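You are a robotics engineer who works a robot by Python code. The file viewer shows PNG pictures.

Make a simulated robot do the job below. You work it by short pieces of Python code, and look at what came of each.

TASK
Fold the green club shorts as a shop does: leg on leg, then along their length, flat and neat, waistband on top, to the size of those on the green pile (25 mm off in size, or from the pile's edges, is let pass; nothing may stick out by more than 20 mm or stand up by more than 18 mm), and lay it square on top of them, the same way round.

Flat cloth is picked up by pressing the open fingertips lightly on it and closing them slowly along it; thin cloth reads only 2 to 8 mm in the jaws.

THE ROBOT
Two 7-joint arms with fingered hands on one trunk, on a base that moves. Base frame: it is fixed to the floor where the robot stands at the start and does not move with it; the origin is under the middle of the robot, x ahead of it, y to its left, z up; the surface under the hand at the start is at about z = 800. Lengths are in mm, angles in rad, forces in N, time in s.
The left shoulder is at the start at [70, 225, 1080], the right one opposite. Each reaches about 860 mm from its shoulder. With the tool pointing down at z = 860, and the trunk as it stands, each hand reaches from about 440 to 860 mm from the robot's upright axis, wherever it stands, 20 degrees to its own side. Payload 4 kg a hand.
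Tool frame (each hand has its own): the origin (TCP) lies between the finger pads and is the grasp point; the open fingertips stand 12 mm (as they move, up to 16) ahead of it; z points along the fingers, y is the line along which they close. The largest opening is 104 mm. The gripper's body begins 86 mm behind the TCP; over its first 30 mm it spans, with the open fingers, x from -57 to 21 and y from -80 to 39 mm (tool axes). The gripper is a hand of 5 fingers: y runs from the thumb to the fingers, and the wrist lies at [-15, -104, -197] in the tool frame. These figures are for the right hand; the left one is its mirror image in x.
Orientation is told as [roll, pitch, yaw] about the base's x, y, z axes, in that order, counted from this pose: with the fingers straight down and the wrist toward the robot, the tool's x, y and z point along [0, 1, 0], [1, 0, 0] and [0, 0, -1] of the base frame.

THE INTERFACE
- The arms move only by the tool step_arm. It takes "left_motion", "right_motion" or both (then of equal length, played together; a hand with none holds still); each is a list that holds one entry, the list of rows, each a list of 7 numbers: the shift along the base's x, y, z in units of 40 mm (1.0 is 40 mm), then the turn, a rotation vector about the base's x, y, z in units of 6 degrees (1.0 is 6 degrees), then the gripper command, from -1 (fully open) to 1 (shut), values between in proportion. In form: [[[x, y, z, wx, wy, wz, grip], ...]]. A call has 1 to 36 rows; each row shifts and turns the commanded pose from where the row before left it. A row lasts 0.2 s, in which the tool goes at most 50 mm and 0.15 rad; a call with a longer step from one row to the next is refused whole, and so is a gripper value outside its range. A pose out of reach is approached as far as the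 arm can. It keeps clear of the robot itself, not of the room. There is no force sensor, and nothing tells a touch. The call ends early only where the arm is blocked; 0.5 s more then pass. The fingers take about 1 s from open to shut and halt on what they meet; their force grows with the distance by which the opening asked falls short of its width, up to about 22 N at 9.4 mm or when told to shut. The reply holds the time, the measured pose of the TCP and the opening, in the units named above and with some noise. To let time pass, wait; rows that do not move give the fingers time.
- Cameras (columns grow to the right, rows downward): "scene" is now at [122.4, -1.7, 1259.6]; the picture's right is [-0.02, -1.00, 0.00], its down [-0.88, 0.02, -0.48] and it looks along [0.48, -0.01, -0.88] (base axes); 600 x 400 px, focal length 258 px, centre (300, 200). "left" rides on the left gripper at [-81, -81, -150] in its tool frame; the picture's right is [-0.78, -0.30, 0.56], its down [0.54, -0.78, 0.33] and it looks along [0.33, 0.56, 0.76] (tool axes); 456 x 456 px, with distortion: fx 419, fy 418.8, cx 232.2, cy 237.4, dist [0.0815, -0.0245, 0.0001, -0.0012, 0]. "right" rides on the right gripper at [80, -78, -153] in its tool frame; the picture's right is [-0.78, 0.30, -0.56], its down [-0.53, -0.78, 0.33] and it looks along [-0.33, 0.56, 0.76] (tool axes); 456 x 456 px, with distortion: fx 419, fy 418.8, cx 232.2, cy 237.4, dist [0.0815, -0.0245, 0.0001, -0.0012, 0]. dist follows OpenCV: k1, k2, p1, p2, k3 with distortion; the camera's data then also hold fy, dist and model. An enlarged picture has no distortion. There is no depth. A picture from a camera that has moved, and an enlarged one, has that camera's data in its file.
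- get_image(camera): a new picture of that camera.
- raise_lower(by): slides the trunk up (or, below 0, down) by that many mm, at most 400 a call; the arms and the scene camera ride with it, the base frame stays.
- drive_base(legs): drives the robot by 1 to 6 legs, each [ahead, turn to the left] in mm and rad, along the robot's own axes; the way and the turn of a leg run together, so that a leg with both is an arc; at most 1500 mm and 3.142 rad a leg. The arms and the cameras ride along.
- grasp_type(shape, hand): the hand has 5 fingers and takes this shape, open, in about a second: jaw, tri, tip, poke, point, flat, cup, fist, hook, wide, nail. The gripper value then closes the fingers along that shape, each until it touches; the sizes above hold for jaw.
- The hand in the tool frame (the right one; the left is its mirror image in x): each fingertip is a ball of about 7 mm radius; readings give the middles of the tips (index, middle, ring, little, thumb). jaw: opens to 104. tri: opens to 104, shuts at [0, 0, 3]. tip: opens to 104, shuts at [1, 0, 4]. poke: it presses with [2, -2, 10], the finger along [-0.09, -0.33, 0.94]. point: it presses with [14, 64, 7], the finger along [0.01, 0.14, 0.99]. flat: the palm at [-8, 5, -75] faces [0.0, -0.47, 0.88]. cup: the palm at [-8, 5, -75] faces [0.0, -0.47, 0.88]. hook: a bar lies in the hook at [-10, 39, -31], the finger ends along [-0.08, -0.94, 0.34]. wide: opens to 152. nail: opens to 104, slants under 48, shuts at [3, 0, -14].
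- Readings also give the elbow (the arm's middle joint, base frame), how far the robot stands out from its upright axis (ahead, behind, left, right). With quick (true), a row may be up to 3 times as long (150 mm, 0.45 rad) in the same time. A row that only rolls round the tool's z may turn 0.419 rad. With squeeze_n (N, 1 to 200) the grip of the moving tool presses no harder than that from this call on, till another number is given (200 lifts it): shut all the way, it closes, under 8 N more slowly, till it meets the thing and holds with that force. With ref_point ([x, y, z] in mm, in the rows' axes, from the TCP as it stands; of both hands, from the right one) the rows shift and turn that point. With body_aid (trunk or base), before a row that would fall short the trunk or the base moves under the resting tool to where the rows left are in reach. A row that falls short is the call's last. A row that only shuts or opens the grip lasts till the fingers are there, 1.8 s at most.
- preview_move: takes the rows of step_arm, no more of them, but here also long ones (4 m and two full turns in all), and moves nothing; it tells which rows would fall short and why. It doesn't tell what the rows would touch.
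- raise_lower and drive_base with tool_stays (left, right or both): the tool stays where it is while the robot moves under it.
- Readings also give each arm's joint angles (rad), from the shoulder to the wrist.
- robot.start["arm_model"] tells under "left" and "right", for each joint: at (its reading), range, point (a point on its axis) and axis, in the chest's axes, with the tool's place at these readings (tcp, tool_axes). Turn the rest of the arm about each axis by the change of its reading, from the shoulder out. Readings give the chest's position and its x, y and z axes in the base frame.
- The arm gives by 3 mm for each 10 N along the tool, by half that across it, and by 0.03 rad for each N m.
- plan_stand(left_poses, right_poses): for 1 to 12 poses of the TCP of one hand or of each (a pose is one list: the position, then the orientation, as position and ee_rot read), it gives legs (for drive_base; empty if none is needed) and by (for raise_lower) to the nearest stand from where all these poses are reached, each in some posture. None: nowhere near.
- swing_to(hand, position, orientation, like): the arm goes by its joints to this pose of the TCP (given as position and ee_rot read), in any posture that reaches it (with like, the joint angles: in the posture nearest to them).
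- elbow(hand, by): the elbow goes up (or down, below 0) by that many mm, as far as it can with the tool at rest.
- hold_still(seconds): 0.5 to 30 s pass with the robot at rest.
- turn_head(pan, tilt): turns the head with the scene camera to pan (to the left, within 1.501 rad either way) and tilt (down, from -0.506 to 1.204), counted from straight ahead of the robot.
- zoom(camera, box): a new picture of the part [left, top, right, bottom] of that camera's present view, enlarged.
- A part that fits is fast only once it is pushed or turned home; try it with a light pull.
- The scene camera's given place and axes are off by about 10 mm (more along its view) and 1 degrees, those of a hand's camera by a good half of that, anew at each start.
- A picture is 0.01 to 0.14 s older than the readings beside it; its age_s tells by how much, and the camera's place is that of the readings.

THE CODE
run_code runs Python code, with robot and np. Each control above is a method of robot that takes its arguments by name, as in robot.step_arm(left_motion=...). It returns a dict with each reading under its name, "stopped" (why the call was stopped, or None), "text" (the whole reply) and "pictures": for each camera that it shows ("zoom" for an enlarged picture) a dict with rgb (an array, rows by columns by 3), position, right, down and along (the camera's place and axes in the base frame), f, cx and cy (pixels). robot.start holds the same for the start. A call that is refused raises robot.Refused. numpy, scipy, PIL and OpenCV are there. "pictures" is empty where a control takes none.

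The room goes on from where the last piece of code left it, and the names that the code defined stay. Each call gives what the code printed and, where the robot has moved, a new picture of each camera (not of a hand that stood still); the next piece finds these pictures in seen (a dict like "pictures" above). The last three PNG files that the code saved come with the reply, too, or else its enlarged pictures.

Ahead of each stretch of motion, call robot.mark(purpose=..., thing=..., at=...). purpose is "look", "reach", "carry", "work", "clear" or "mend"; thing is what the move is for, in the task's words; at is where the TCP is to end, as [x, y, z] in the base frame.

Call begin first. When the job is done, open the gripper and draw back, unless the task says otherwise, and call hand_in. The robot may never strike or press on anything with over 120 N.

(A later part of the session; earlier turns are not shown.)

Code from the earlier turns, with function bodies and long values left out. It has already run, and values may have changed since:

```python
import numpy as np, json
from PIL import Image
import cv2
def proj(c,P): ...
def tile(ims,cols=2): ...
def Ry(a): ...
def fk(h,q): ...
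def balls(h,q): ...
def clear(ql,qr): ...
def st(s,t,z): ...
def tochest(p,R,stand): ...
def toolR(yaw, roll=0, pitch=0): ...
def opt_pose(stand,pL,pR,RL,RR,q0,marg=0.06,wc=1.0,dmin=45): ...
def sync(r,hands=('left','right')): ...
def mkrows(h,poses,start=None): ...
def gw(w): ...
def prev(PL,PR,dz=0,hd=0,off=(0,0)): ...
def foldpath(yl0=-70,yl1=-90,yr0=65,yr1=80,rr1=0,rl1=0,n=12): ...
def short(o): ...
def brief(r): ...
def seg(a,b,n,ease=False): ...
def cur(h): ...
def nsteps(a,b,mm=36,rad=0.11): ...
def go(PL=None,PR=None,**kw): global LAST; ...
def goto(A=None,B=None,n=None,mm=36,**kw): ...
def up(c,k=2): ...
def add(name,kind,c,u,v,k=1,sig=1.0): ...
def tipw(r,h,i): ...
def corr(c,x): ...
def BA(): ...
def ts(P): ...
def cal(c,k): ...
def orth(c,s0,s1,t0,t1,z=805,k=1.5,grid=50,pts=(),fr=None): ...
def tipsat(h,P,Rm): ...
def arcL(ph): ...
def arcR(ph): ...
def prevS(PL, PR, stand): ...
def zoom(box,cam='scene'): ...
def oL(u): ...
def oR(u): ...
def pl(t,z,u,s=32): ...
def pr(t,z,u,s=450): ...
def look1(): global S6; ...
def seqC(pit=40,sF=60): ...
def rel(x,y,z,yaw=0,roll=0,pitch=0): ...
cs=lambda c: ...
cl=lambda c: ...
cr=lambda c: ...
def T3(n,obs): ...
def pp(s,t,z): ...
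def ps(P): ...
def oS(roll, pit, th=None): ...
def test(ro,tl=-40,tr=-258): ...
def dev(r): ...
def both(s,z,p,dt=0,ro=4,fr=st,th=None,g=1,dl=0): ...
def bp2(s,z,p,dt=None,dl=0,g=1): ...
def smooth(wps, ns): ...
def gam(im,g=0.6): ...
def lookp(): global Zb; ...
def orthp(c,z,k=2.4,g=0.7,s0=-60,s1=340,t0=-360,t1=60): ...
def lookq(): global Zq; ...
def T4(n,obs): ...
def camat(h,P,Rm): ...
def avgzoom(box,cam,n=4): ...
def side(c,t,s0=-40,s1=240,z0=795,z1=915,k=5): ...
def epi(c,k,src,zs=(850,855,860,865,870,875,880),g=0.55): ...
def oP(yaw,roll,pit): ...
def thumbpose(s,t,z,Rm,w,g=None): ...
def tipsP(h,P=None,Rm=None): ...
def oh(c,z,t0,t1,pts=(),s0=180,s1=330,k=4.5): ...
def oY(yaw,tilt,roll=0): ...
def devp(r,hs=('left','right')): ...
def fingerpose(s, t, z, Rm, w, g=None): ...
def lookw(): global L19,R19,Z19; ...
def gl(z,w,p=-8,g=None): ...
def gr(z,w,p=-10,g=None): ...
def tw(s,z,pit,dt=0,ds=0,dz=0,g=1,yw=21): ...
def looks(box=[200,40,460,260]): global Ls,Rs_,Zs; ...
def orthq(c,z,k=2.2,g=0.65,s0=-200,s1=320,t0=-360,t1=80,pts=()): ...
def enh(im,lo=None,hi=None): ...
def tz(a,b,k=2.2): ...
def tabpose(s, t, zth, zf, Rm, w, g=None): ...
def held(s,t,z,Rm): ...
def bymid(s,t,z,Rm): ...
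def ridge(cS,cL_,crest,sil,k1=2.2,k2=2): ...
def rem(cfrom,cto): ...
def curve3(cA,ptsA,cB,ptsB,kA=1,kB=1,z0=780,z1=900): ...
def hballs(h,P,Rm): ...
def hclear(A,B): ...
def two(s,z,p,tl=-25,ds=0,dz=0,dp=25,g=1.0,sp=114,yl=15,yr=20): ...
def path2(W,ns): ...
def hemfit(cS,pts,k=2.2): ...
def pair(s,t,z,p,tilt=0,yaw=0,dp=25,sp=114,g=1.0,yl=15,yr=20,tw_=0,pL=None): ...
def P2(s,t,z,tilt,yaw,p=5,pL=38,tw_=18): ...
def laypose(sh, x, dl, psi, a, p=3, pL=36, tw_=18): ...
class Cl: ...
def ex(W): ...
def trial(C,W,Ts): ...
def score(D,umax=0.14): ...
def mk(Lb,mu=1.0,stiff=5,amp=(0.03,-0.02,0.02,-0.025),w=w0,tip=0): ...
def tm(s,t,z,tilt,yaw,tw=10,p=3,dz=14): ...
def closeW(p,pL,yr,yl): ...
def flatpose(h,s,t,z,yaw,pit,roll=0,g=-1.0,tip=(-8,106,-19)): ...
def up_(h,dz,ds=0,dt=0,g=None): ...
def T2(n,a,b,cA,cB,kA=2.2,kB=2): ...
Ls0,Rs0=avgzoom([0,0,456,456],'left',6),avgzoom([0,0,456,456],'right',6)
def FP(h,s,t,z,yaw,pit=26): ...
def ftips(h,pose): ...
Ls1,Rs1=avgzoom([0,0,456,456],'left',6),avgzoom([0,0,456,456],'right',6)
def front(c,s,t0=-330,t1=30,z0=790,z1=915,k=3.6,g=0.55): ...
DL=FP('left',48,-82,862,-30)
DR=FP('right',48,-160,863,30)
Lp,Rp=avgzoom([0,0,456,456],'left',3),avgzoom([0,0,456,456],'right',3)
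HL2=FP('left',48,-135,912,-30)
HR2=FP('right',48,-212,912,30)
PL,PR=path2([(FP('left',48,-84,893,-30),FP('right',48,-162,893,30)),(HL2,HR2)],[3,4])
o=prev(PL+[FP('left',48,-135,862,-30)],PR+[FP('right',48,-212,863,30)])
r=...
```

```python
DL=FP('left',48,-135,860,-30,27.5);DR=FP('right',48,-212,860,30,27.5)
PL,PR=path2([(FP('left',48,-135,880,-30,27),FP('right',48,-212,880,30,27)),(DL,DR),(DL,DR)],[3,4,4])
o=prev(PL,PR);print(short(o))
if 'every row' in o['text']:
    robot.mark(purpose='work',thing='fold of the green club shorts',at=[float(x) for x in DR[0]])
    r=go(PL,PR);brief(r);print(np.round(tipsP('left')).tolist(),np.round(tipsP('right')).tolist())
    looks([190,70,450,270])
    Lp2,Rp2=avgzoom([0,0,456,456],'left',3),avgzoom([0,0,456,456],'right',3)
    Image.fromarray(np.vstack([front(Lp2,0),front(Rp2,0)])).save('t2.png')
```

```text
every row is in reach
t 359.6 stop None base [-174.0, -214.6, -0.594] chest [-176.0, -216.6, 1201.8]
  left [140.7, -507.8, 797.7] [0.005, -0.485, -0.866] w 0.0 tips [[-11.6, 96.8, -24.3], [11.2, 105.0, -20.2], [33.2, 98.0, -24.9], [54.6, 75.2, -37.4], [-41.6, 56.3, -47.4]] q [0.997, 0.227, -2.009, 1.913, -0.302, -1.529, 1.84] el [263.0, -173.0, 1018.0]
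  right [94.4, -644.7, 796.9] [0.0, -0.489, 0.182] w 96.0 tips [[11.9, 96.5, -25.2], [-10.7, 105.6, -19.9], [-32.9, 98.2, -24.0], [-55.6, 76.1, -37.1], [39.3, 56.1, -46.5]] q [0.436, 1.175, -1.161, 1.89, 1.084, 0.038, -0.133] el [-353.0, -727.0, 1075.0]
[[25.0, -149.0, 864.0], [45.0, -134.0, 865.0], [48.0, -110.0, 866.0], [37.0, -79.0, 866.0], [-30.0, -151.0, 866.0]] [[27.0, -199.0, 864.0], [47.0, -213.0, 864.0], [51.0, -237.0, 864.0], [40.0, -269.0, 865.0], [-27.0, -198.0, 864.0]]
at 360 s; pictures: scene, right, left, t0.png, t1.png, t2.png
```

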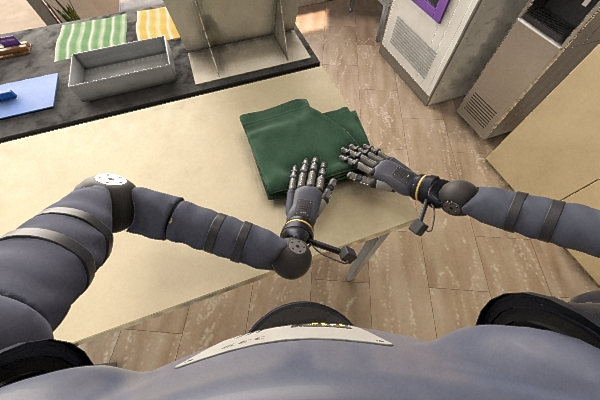

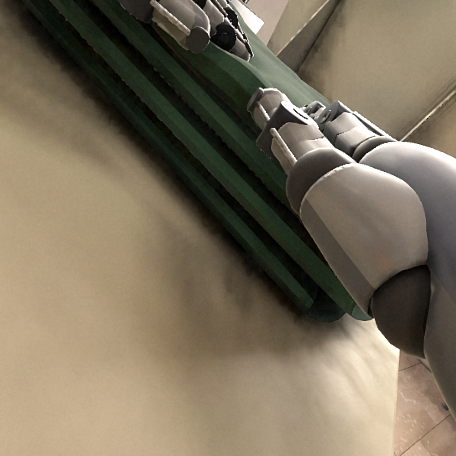

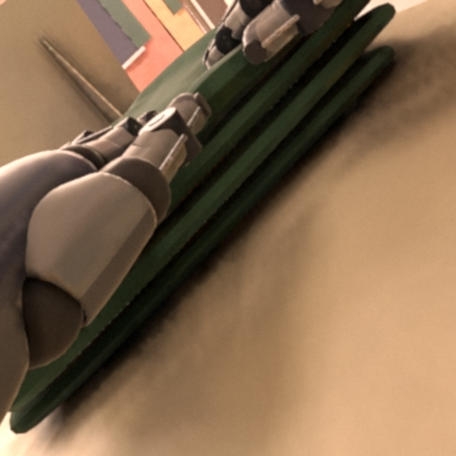

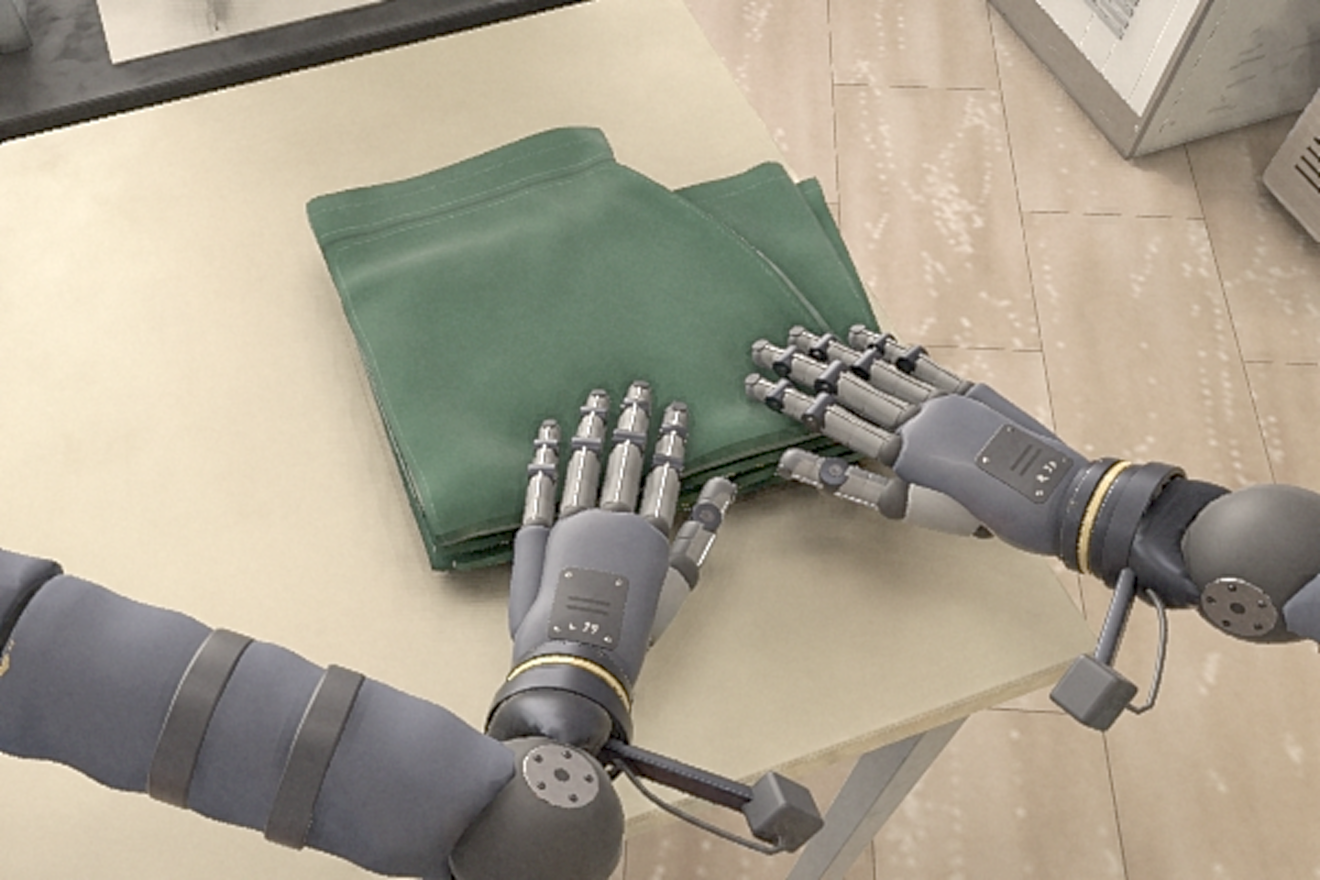

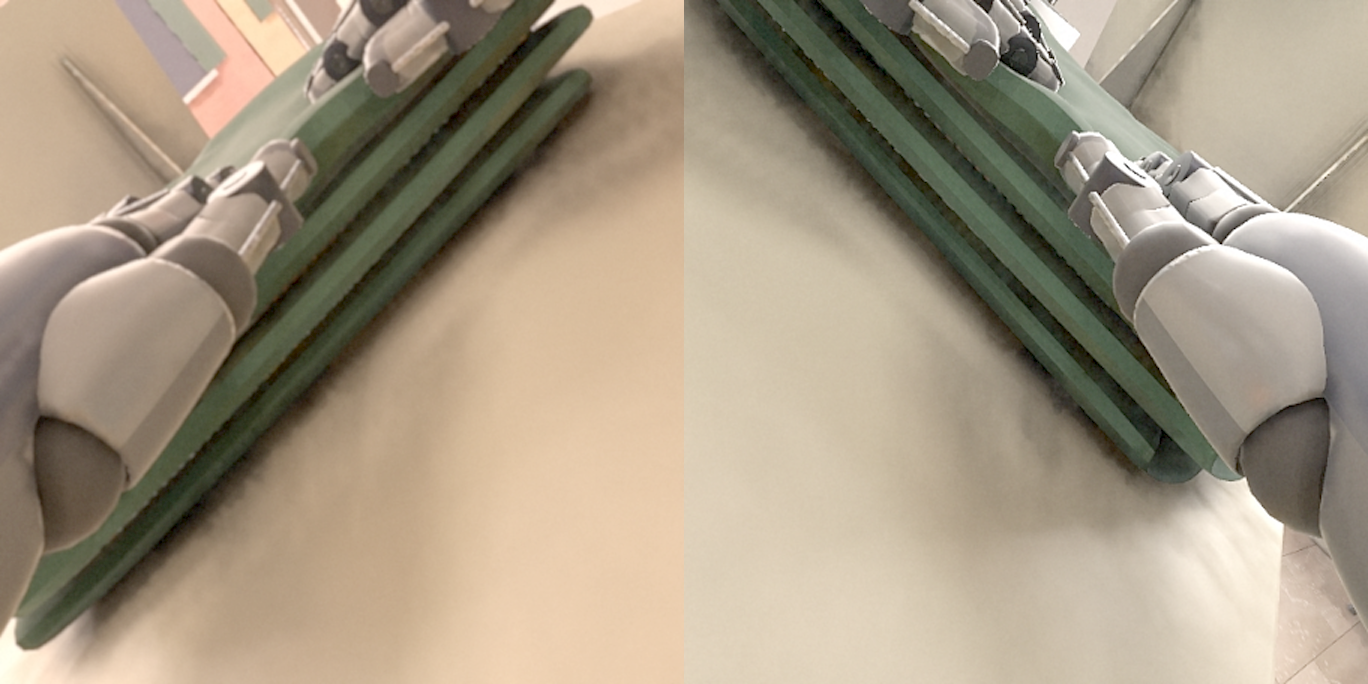

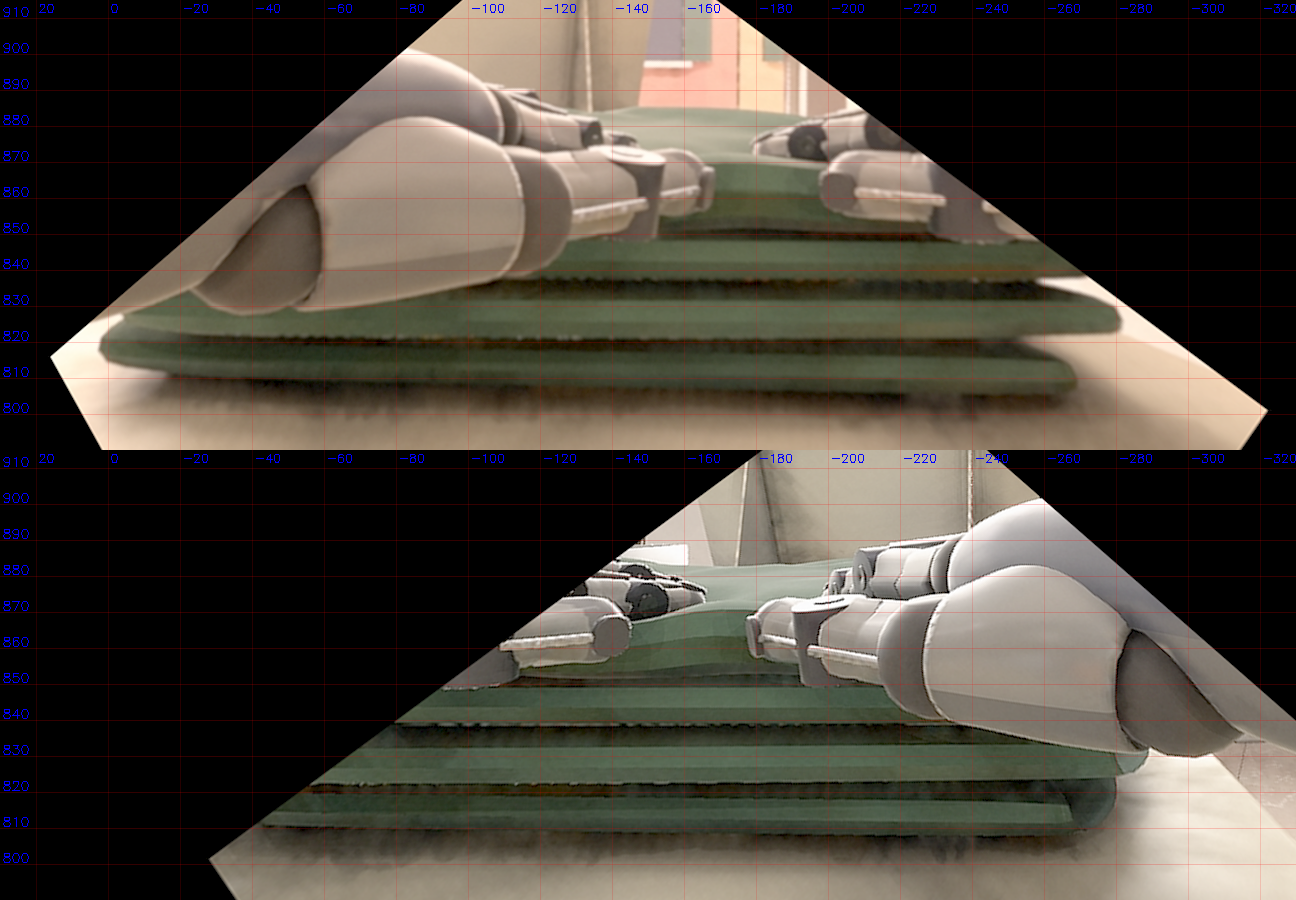

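```python
HL3=FP('left',40,-40,920,-40,27);HR3=FP('right',40,-250,920,38,27)
PL,PR=path2([(FP('left',48,-133,893,-30,27),FP('right',48,-214,893,30,27)),(HL3,HR3)],[3,5])
o=prev(PL,PR);print(short(o))
if 'every row' in o['text']:
    robot.mark(purpose='clear',thing='green club shorts',at=[float(x) for x in HR3[0]])
    r=go(PL,PR);brief(r)
    looks([190,70,450,270])
    Ls3,Rs3=avgzoom([0,0,456,456],'left',6),avgzoom([0,0,456,456],'right',6)
    Image.fromarray(gam(tile([up(Ls3,2),up(Rs3,2)]),0.55)).save('t1.png')
    Image.fromarray(np.vstack([front(Ls3,0,z1=925),front(Rs3,0,z1=925)])).save('t2.png')
    for c in(Ls3,Rs3):print(np.round(ps(np.array(c['position']))))
```

```text
every row is in reach
t 361.9 stop None base [-174.0, -214.6, -0.594] chest [-175.5, -217.6, 1202.0]
  left [175.8, -405.2, 857.6] [0.005, -0.471, -1.033] w 0.0 tips [[-11.8, 95.9, -24.3], [11.4, 106.8, -18.7], [32.6, 97.7, -23.6], [54.4, 74.6, -36.2], [-41.6, 56.3, -47.4]] q [1.183, 0.656, -2.129, 2.334, -0.394, -1.347, 1.785] el [317.9, -52.0, 1089.0]
  right [75.7, -690.0, 855.9] [0.009, -0.475, 0.318] w 96.0 tips [[10.8, 95.8, -25.1], [-10.5, 105.9, -18.9], [-31.3, 97.1, -24.2], [-55.6, 76.1, -37.1], [39.3, 56.1, -46.5]] q [1.581, 1.276, -2.327, 1.859, 0.583, 0.326, 0.609] el [-326.0, -762.0, 1190.0]
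[-197.   33.  958.]
[-192. -316.  957.]
at 362 s; pictures: scene, right, left, t0.png, t1.png, t2.png
```

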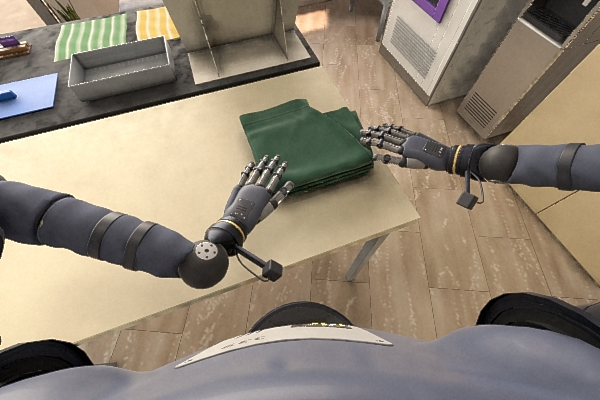

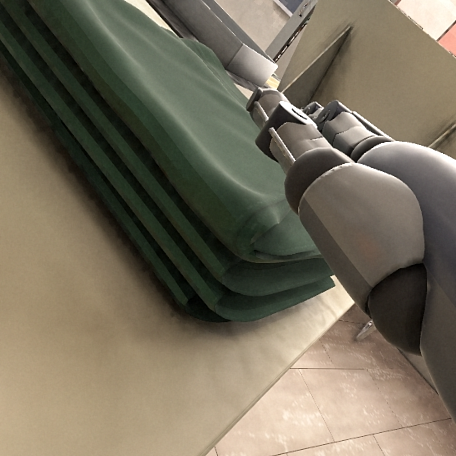

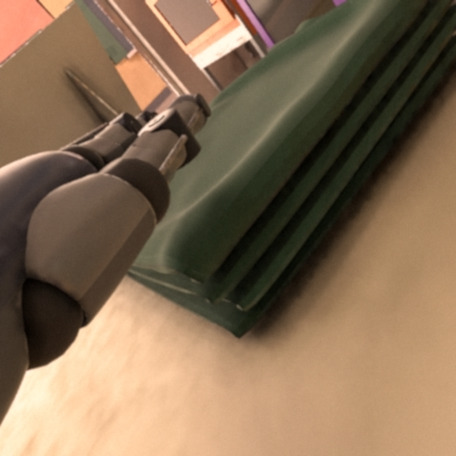

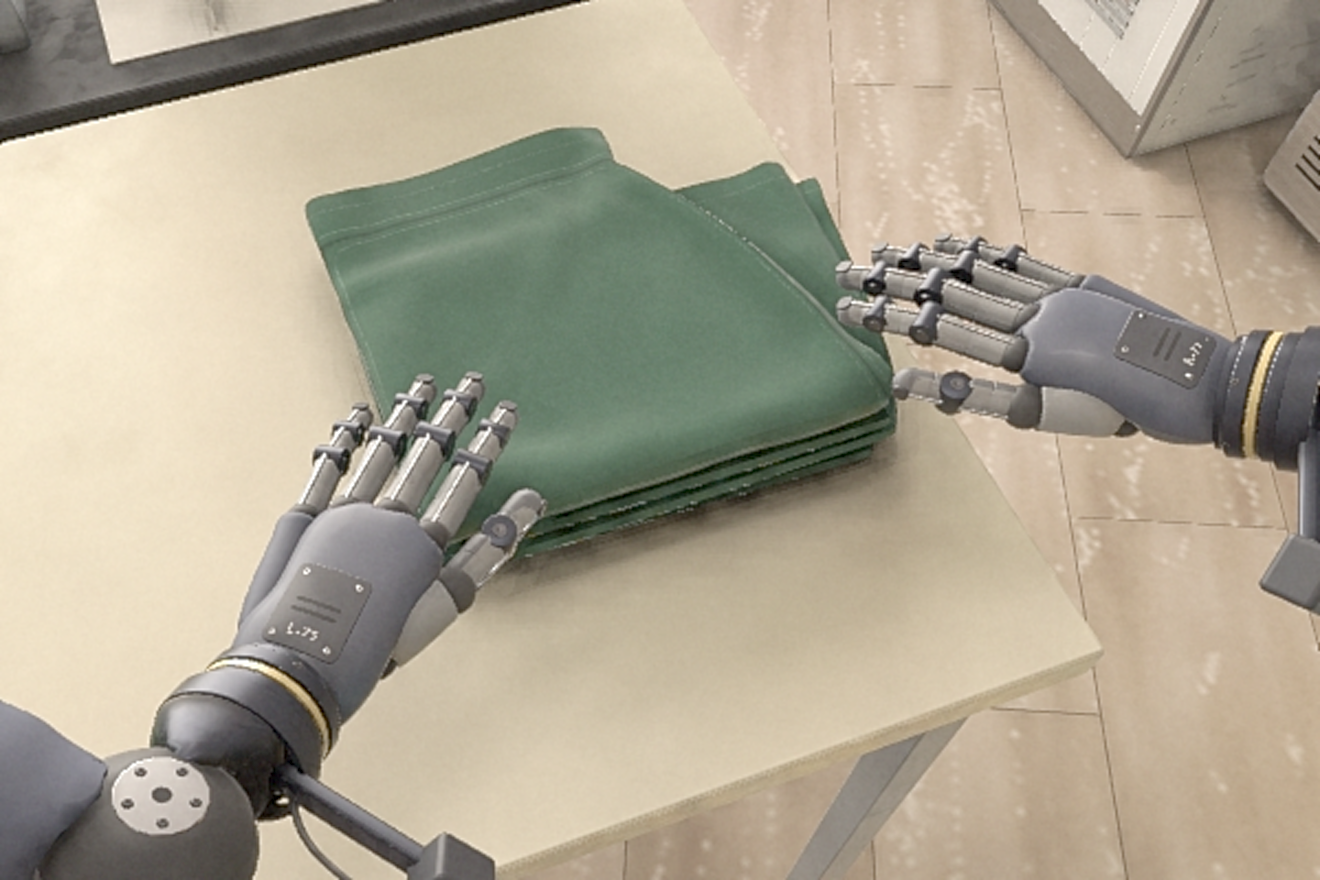

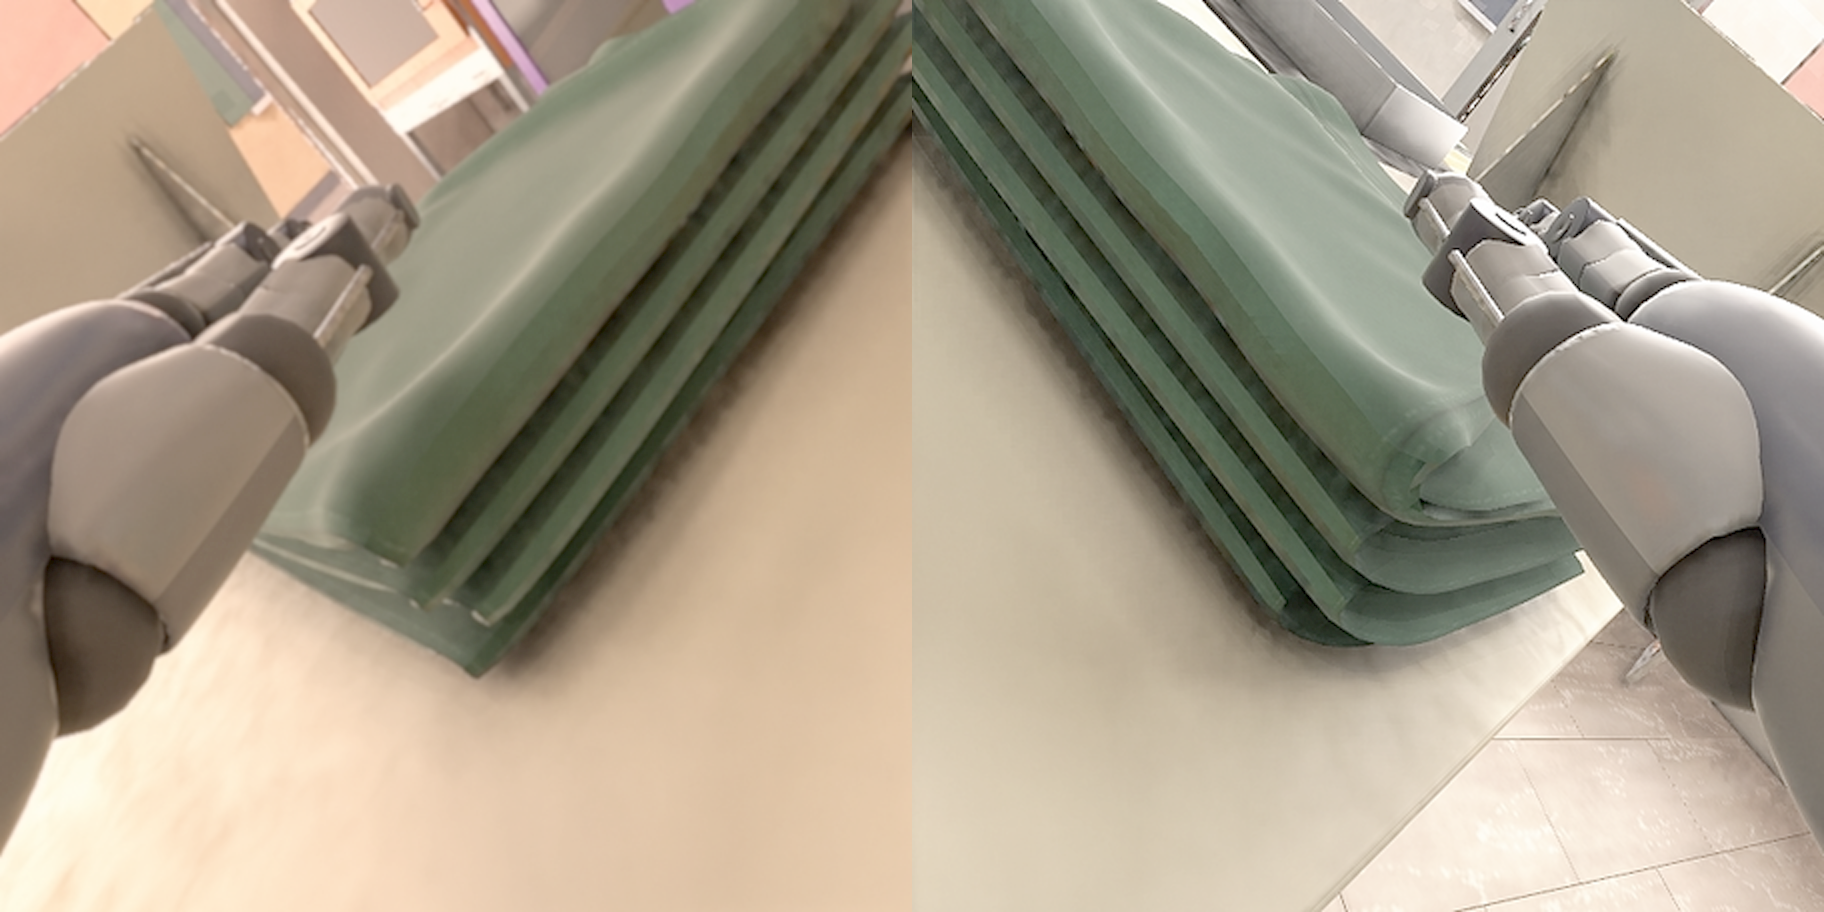

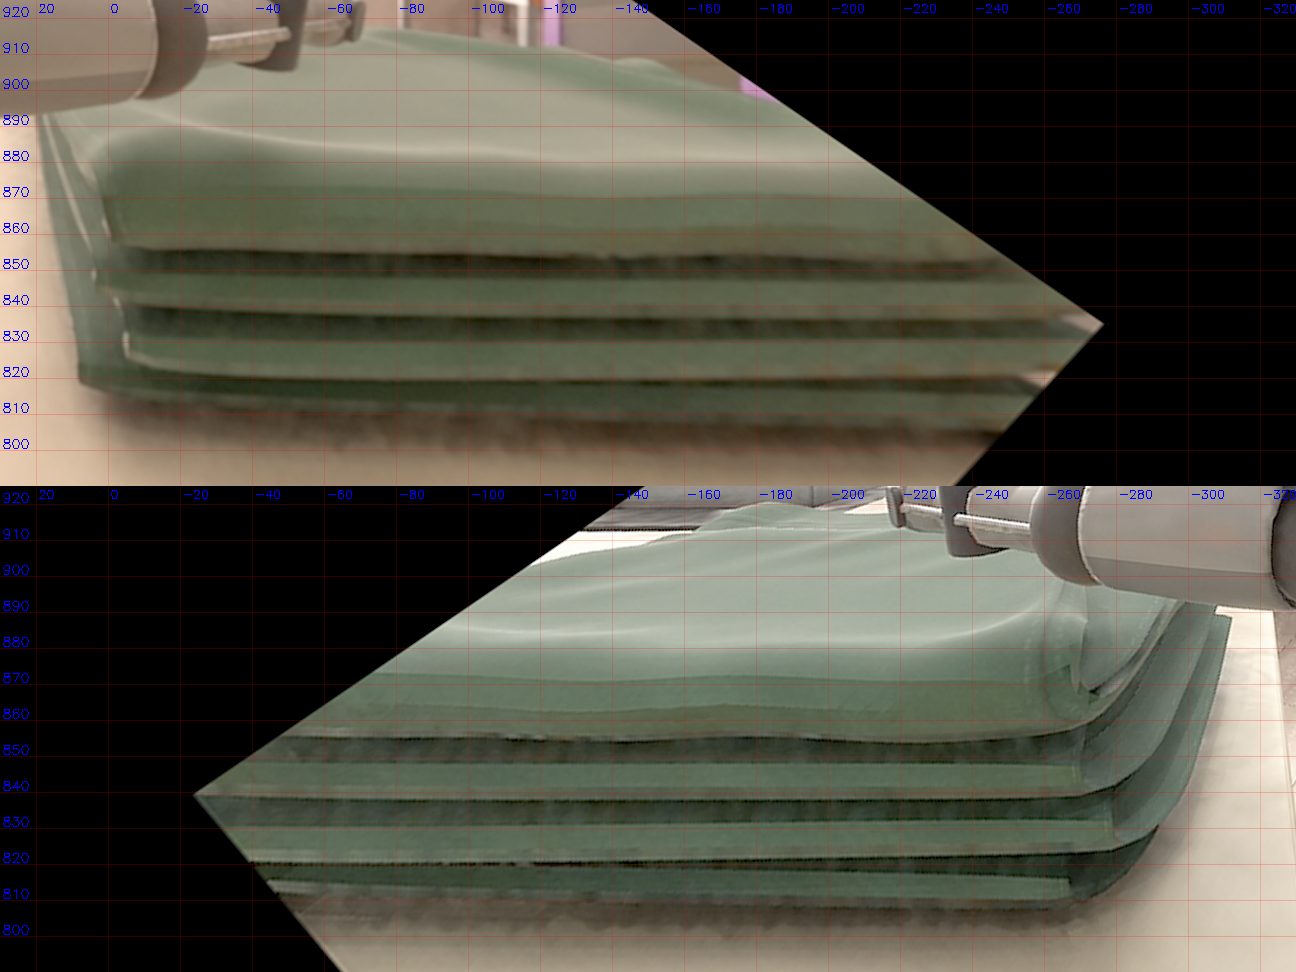

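```python
ok=0
for yl,yr in((-15,15),(-22,18),(-30,25)):
    tl=-30-(abs(yl)-15)*0.7;tr=-254+(yr-15)*0.7
    DL=FP('left',58,tl,858,yl,27.5);DR=FP('right',56,tr,858,yr,27.5)
    PL,PR=path2([(FP('left',58,tl,895,yl,27),FP('right',56,tr,895,yr,27)),(FP('left',58,tl,875,yl,27),FP('right',56,tr,875,yr,27)),(DL,DR),(DL,DR)],[5,2,4,4])
    o=prev(PL,PR);print(yl,yr,short(o),ftips('left',DL),ftips('right',DR))
    if 'every row' in o['text']: ok=1;break
if ok:
    robot.mark(purpose='work',thing='fold of the green club shorts',at=[float(x) for x in DR[0]])
    r=go(PL,PR);brief(r);print(np.round(tipsP('left')).tolist(),np.round(tipsP('right')).tolist())
    looks([190,70,450,270])
    Lp3,Rp3=avgzoom([0,0,456,456],'left',3),avgzoom([0,0,456,456],'right',3)
    Image.fromarray(np.vstack([front(Lp3,0),front(Rp3,0)])).save('t2.png')
```

```text
-15 15 every row is in reach [[41.0, -49.0, 860.0], [59.0, -30.0, 860.0], [55.0, -6.0, 860.0], [35.0, 21.0, 860.0], [-11.0, -66.0, 862.0]] [[39.0, -236.0, 860.0], [56.0, -254.0, 859.0], [52.0, -276.0, 860.0], [34.0, -306.0, 862.0], [-12.0, -220.0, 861.0]]
t 365.9 stop None base [-174.0, -214.6, -0.594] chest [-176.1, -216.5, 1202.6]
  left [172.9, -430.3, 796.1] [0.0, -0.489, -0.6] w 96.0 tips [[-11.8, 95.7, -25.0], [11.0, 105.9, -20.0], [33.2, 97.1, -23.6], [54.4, 74.6, -36.2], [-40.2, 56.8, -47.2]] q [0.909, 0.346, -2.0, 2.025, -0.358, -1.78, 1.916] el [264.0, -127.0, 1002.0]
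  right [90.0, -664.1, 795.2] [0.002, -0.489, -0.077] w 0.0 tips [[11.7, 97.9, -24.8], [-10.9, 107.1, -20.1], [-31.3, 97.1, -24.2], [-55.6, 76.1, -37.1], [41.8, 56.4, -45.9]] q [0.96, 1.192, -1.861, 1.963, 2.183, 0.489, -0.988] el [-318.0, -753.0, 1118.0]
[[39.0, -48.0, 863.0], [56.0, -28.0, 864.0], [52.0, -5.0, 863.0], [33.0, 23.0, 863.0], [-12.0, -64.0, 864.0]] [[41.0, -235.0, 863.0], [56.0, -254.0, 863.0], [51.0, -276.0, 862.0], [34.0, -306.0, 864.0], [-12.0, -218.0, 862.0]]
at 367 s; pictures: scene, right, left, t0.png, t1.png, t2.png
```

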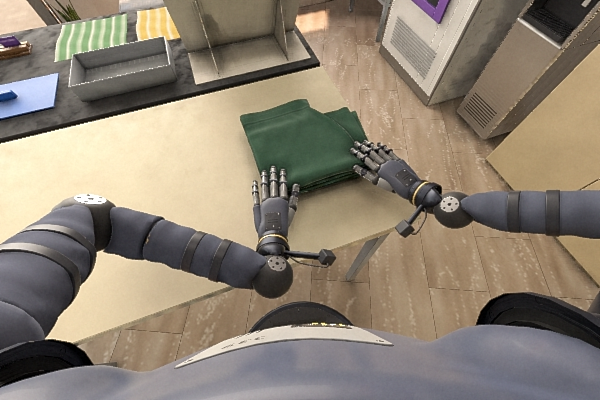

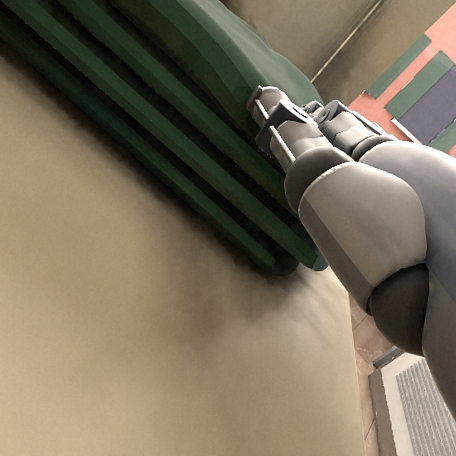

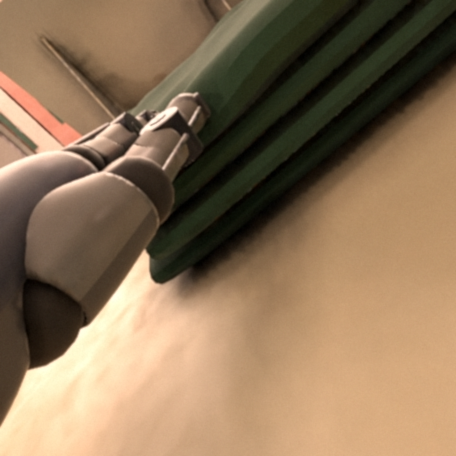

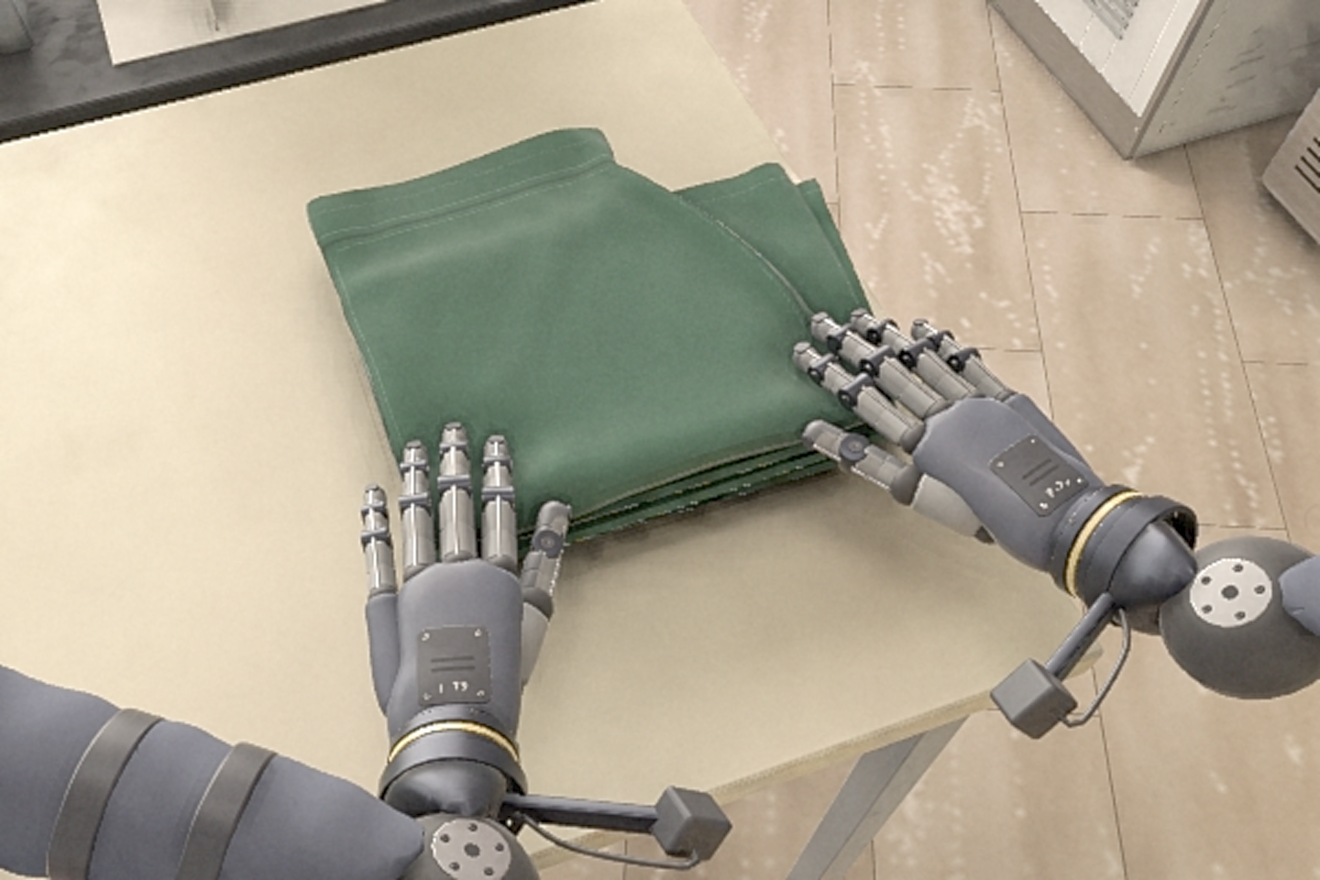

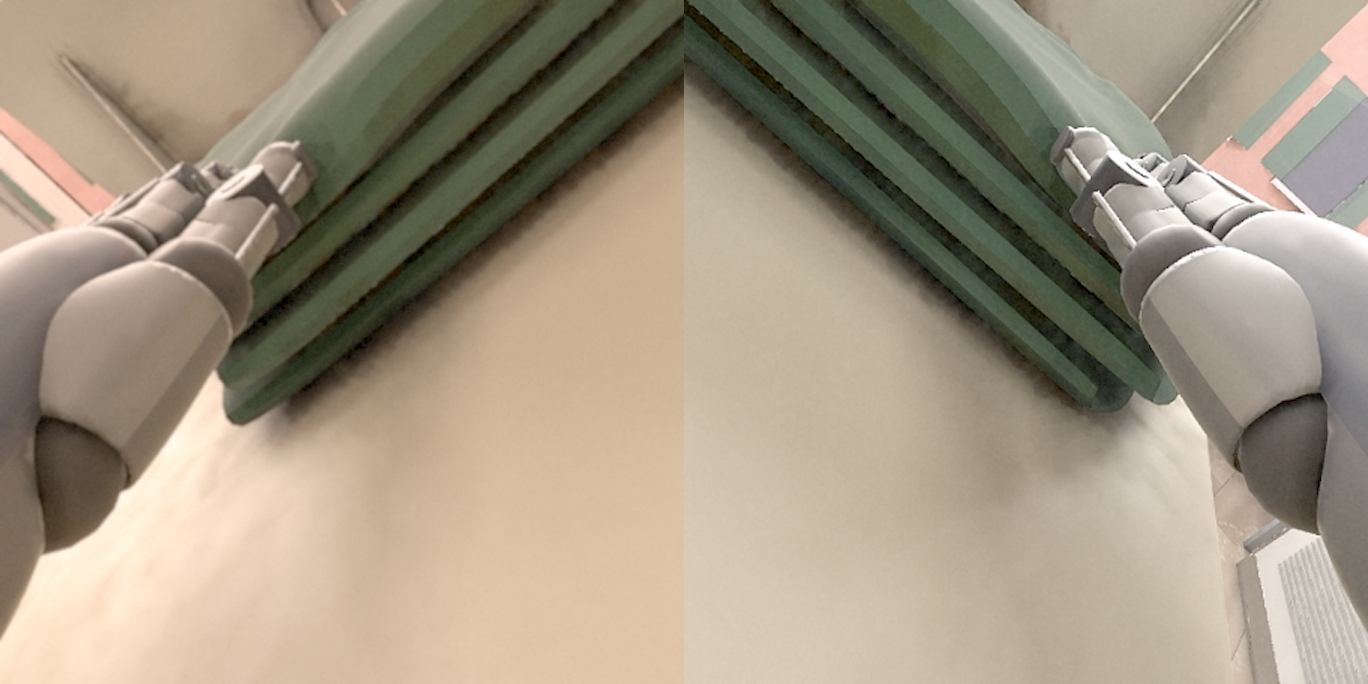

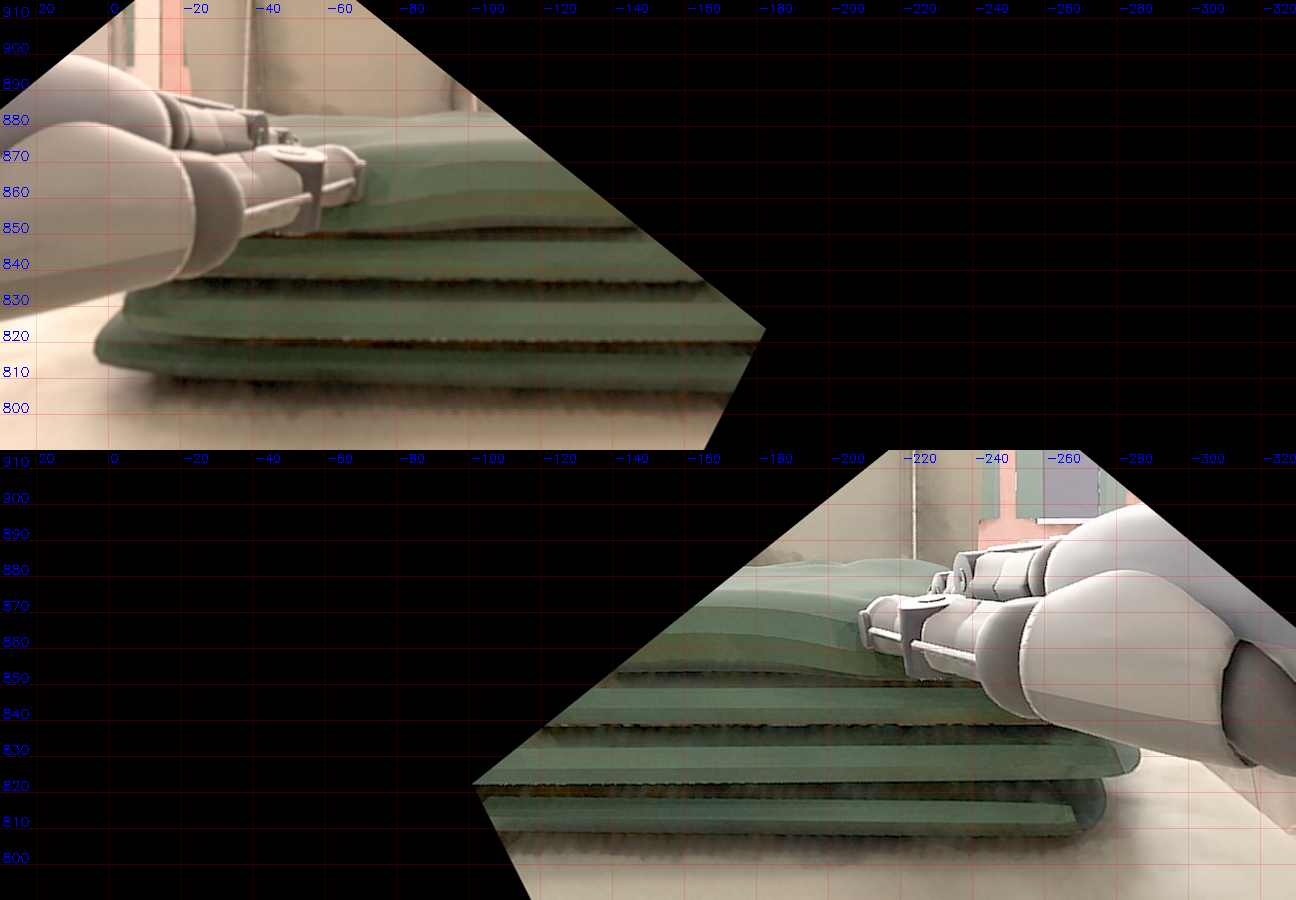

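```python
HL4=FP('left',30,10,925,-45,27);HR4=FP('right',30,-290,925,35,27)
PL,PR=path2([(FP('left',57,-29,893,-15,27),FP('right',55,-255,893,15,27)),(HL4,HR4)],[3,6])
o=prev(PL,PR);print(short(o))
if 'every row' in o['text']:
    robot.mark(purpose='clear',thing='green club shorts',at=[float(x) for x in HR4[0]])
    r=go(PL,PR);brief(r)
    looks([210,80,400,215])
    Ls4,Rs4=avgzoom([0,0,456,456],'left',6),avgzoom([0,0,456,456],'right',6)
    Image.fromarray(gam(tile([up(Ls4,2),up(Rs4,2)]),0.55)).save('t1.png')
    Image.fromarray(np.vstack([front(Ls4,22,z1=925),front(Rs4,22,z1=925)])).save('t2.png')
    for c in(Ls4,Rs4):print(np.round(ps(np.array(c['position']))))
```

```text
every row is in reach
t 370.0 stop None base [-174.0, -214.5, -0.594] chest [-175.5, -216.9, 1201.5]
  left [190.1, -349.7, 862.8] [0.007, -0.473, -1.127] w 96.0 tips [[-10.7, 96.4, -23.8], [11.1, 105.9, -19.0], [32.6, 94.8, -20.3], [54.4, 74.6, -36.2], [-40.7, 57.0, -47.2]] q [1.18, 0.946, -2.168, 2.419, -0.552, -1.087, 1.744] el [307.0, 41.0, 1112.0]
  right [52.5, -719.3, 861.4] [0.0, -0.469, 0.267] w 0.0 tips [[12.1, 96.1, -24.9], [-10.9, 106.9, -18.7], [-31.3, 97.1, -24.2], [-55.6, 76.1, -37.1], [39.9, 56.8, -46.9]] q [1.524, 1.382, -2.227, 1.847, 0.356, 0.337, 0.812] el [-359.0, -752.0, 1186.0]
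[-198.  104.  962.]
[-205. -342.  963.]
at 370 s; pictures: scene, right, left, t0.png, t1.png, t2.png
```

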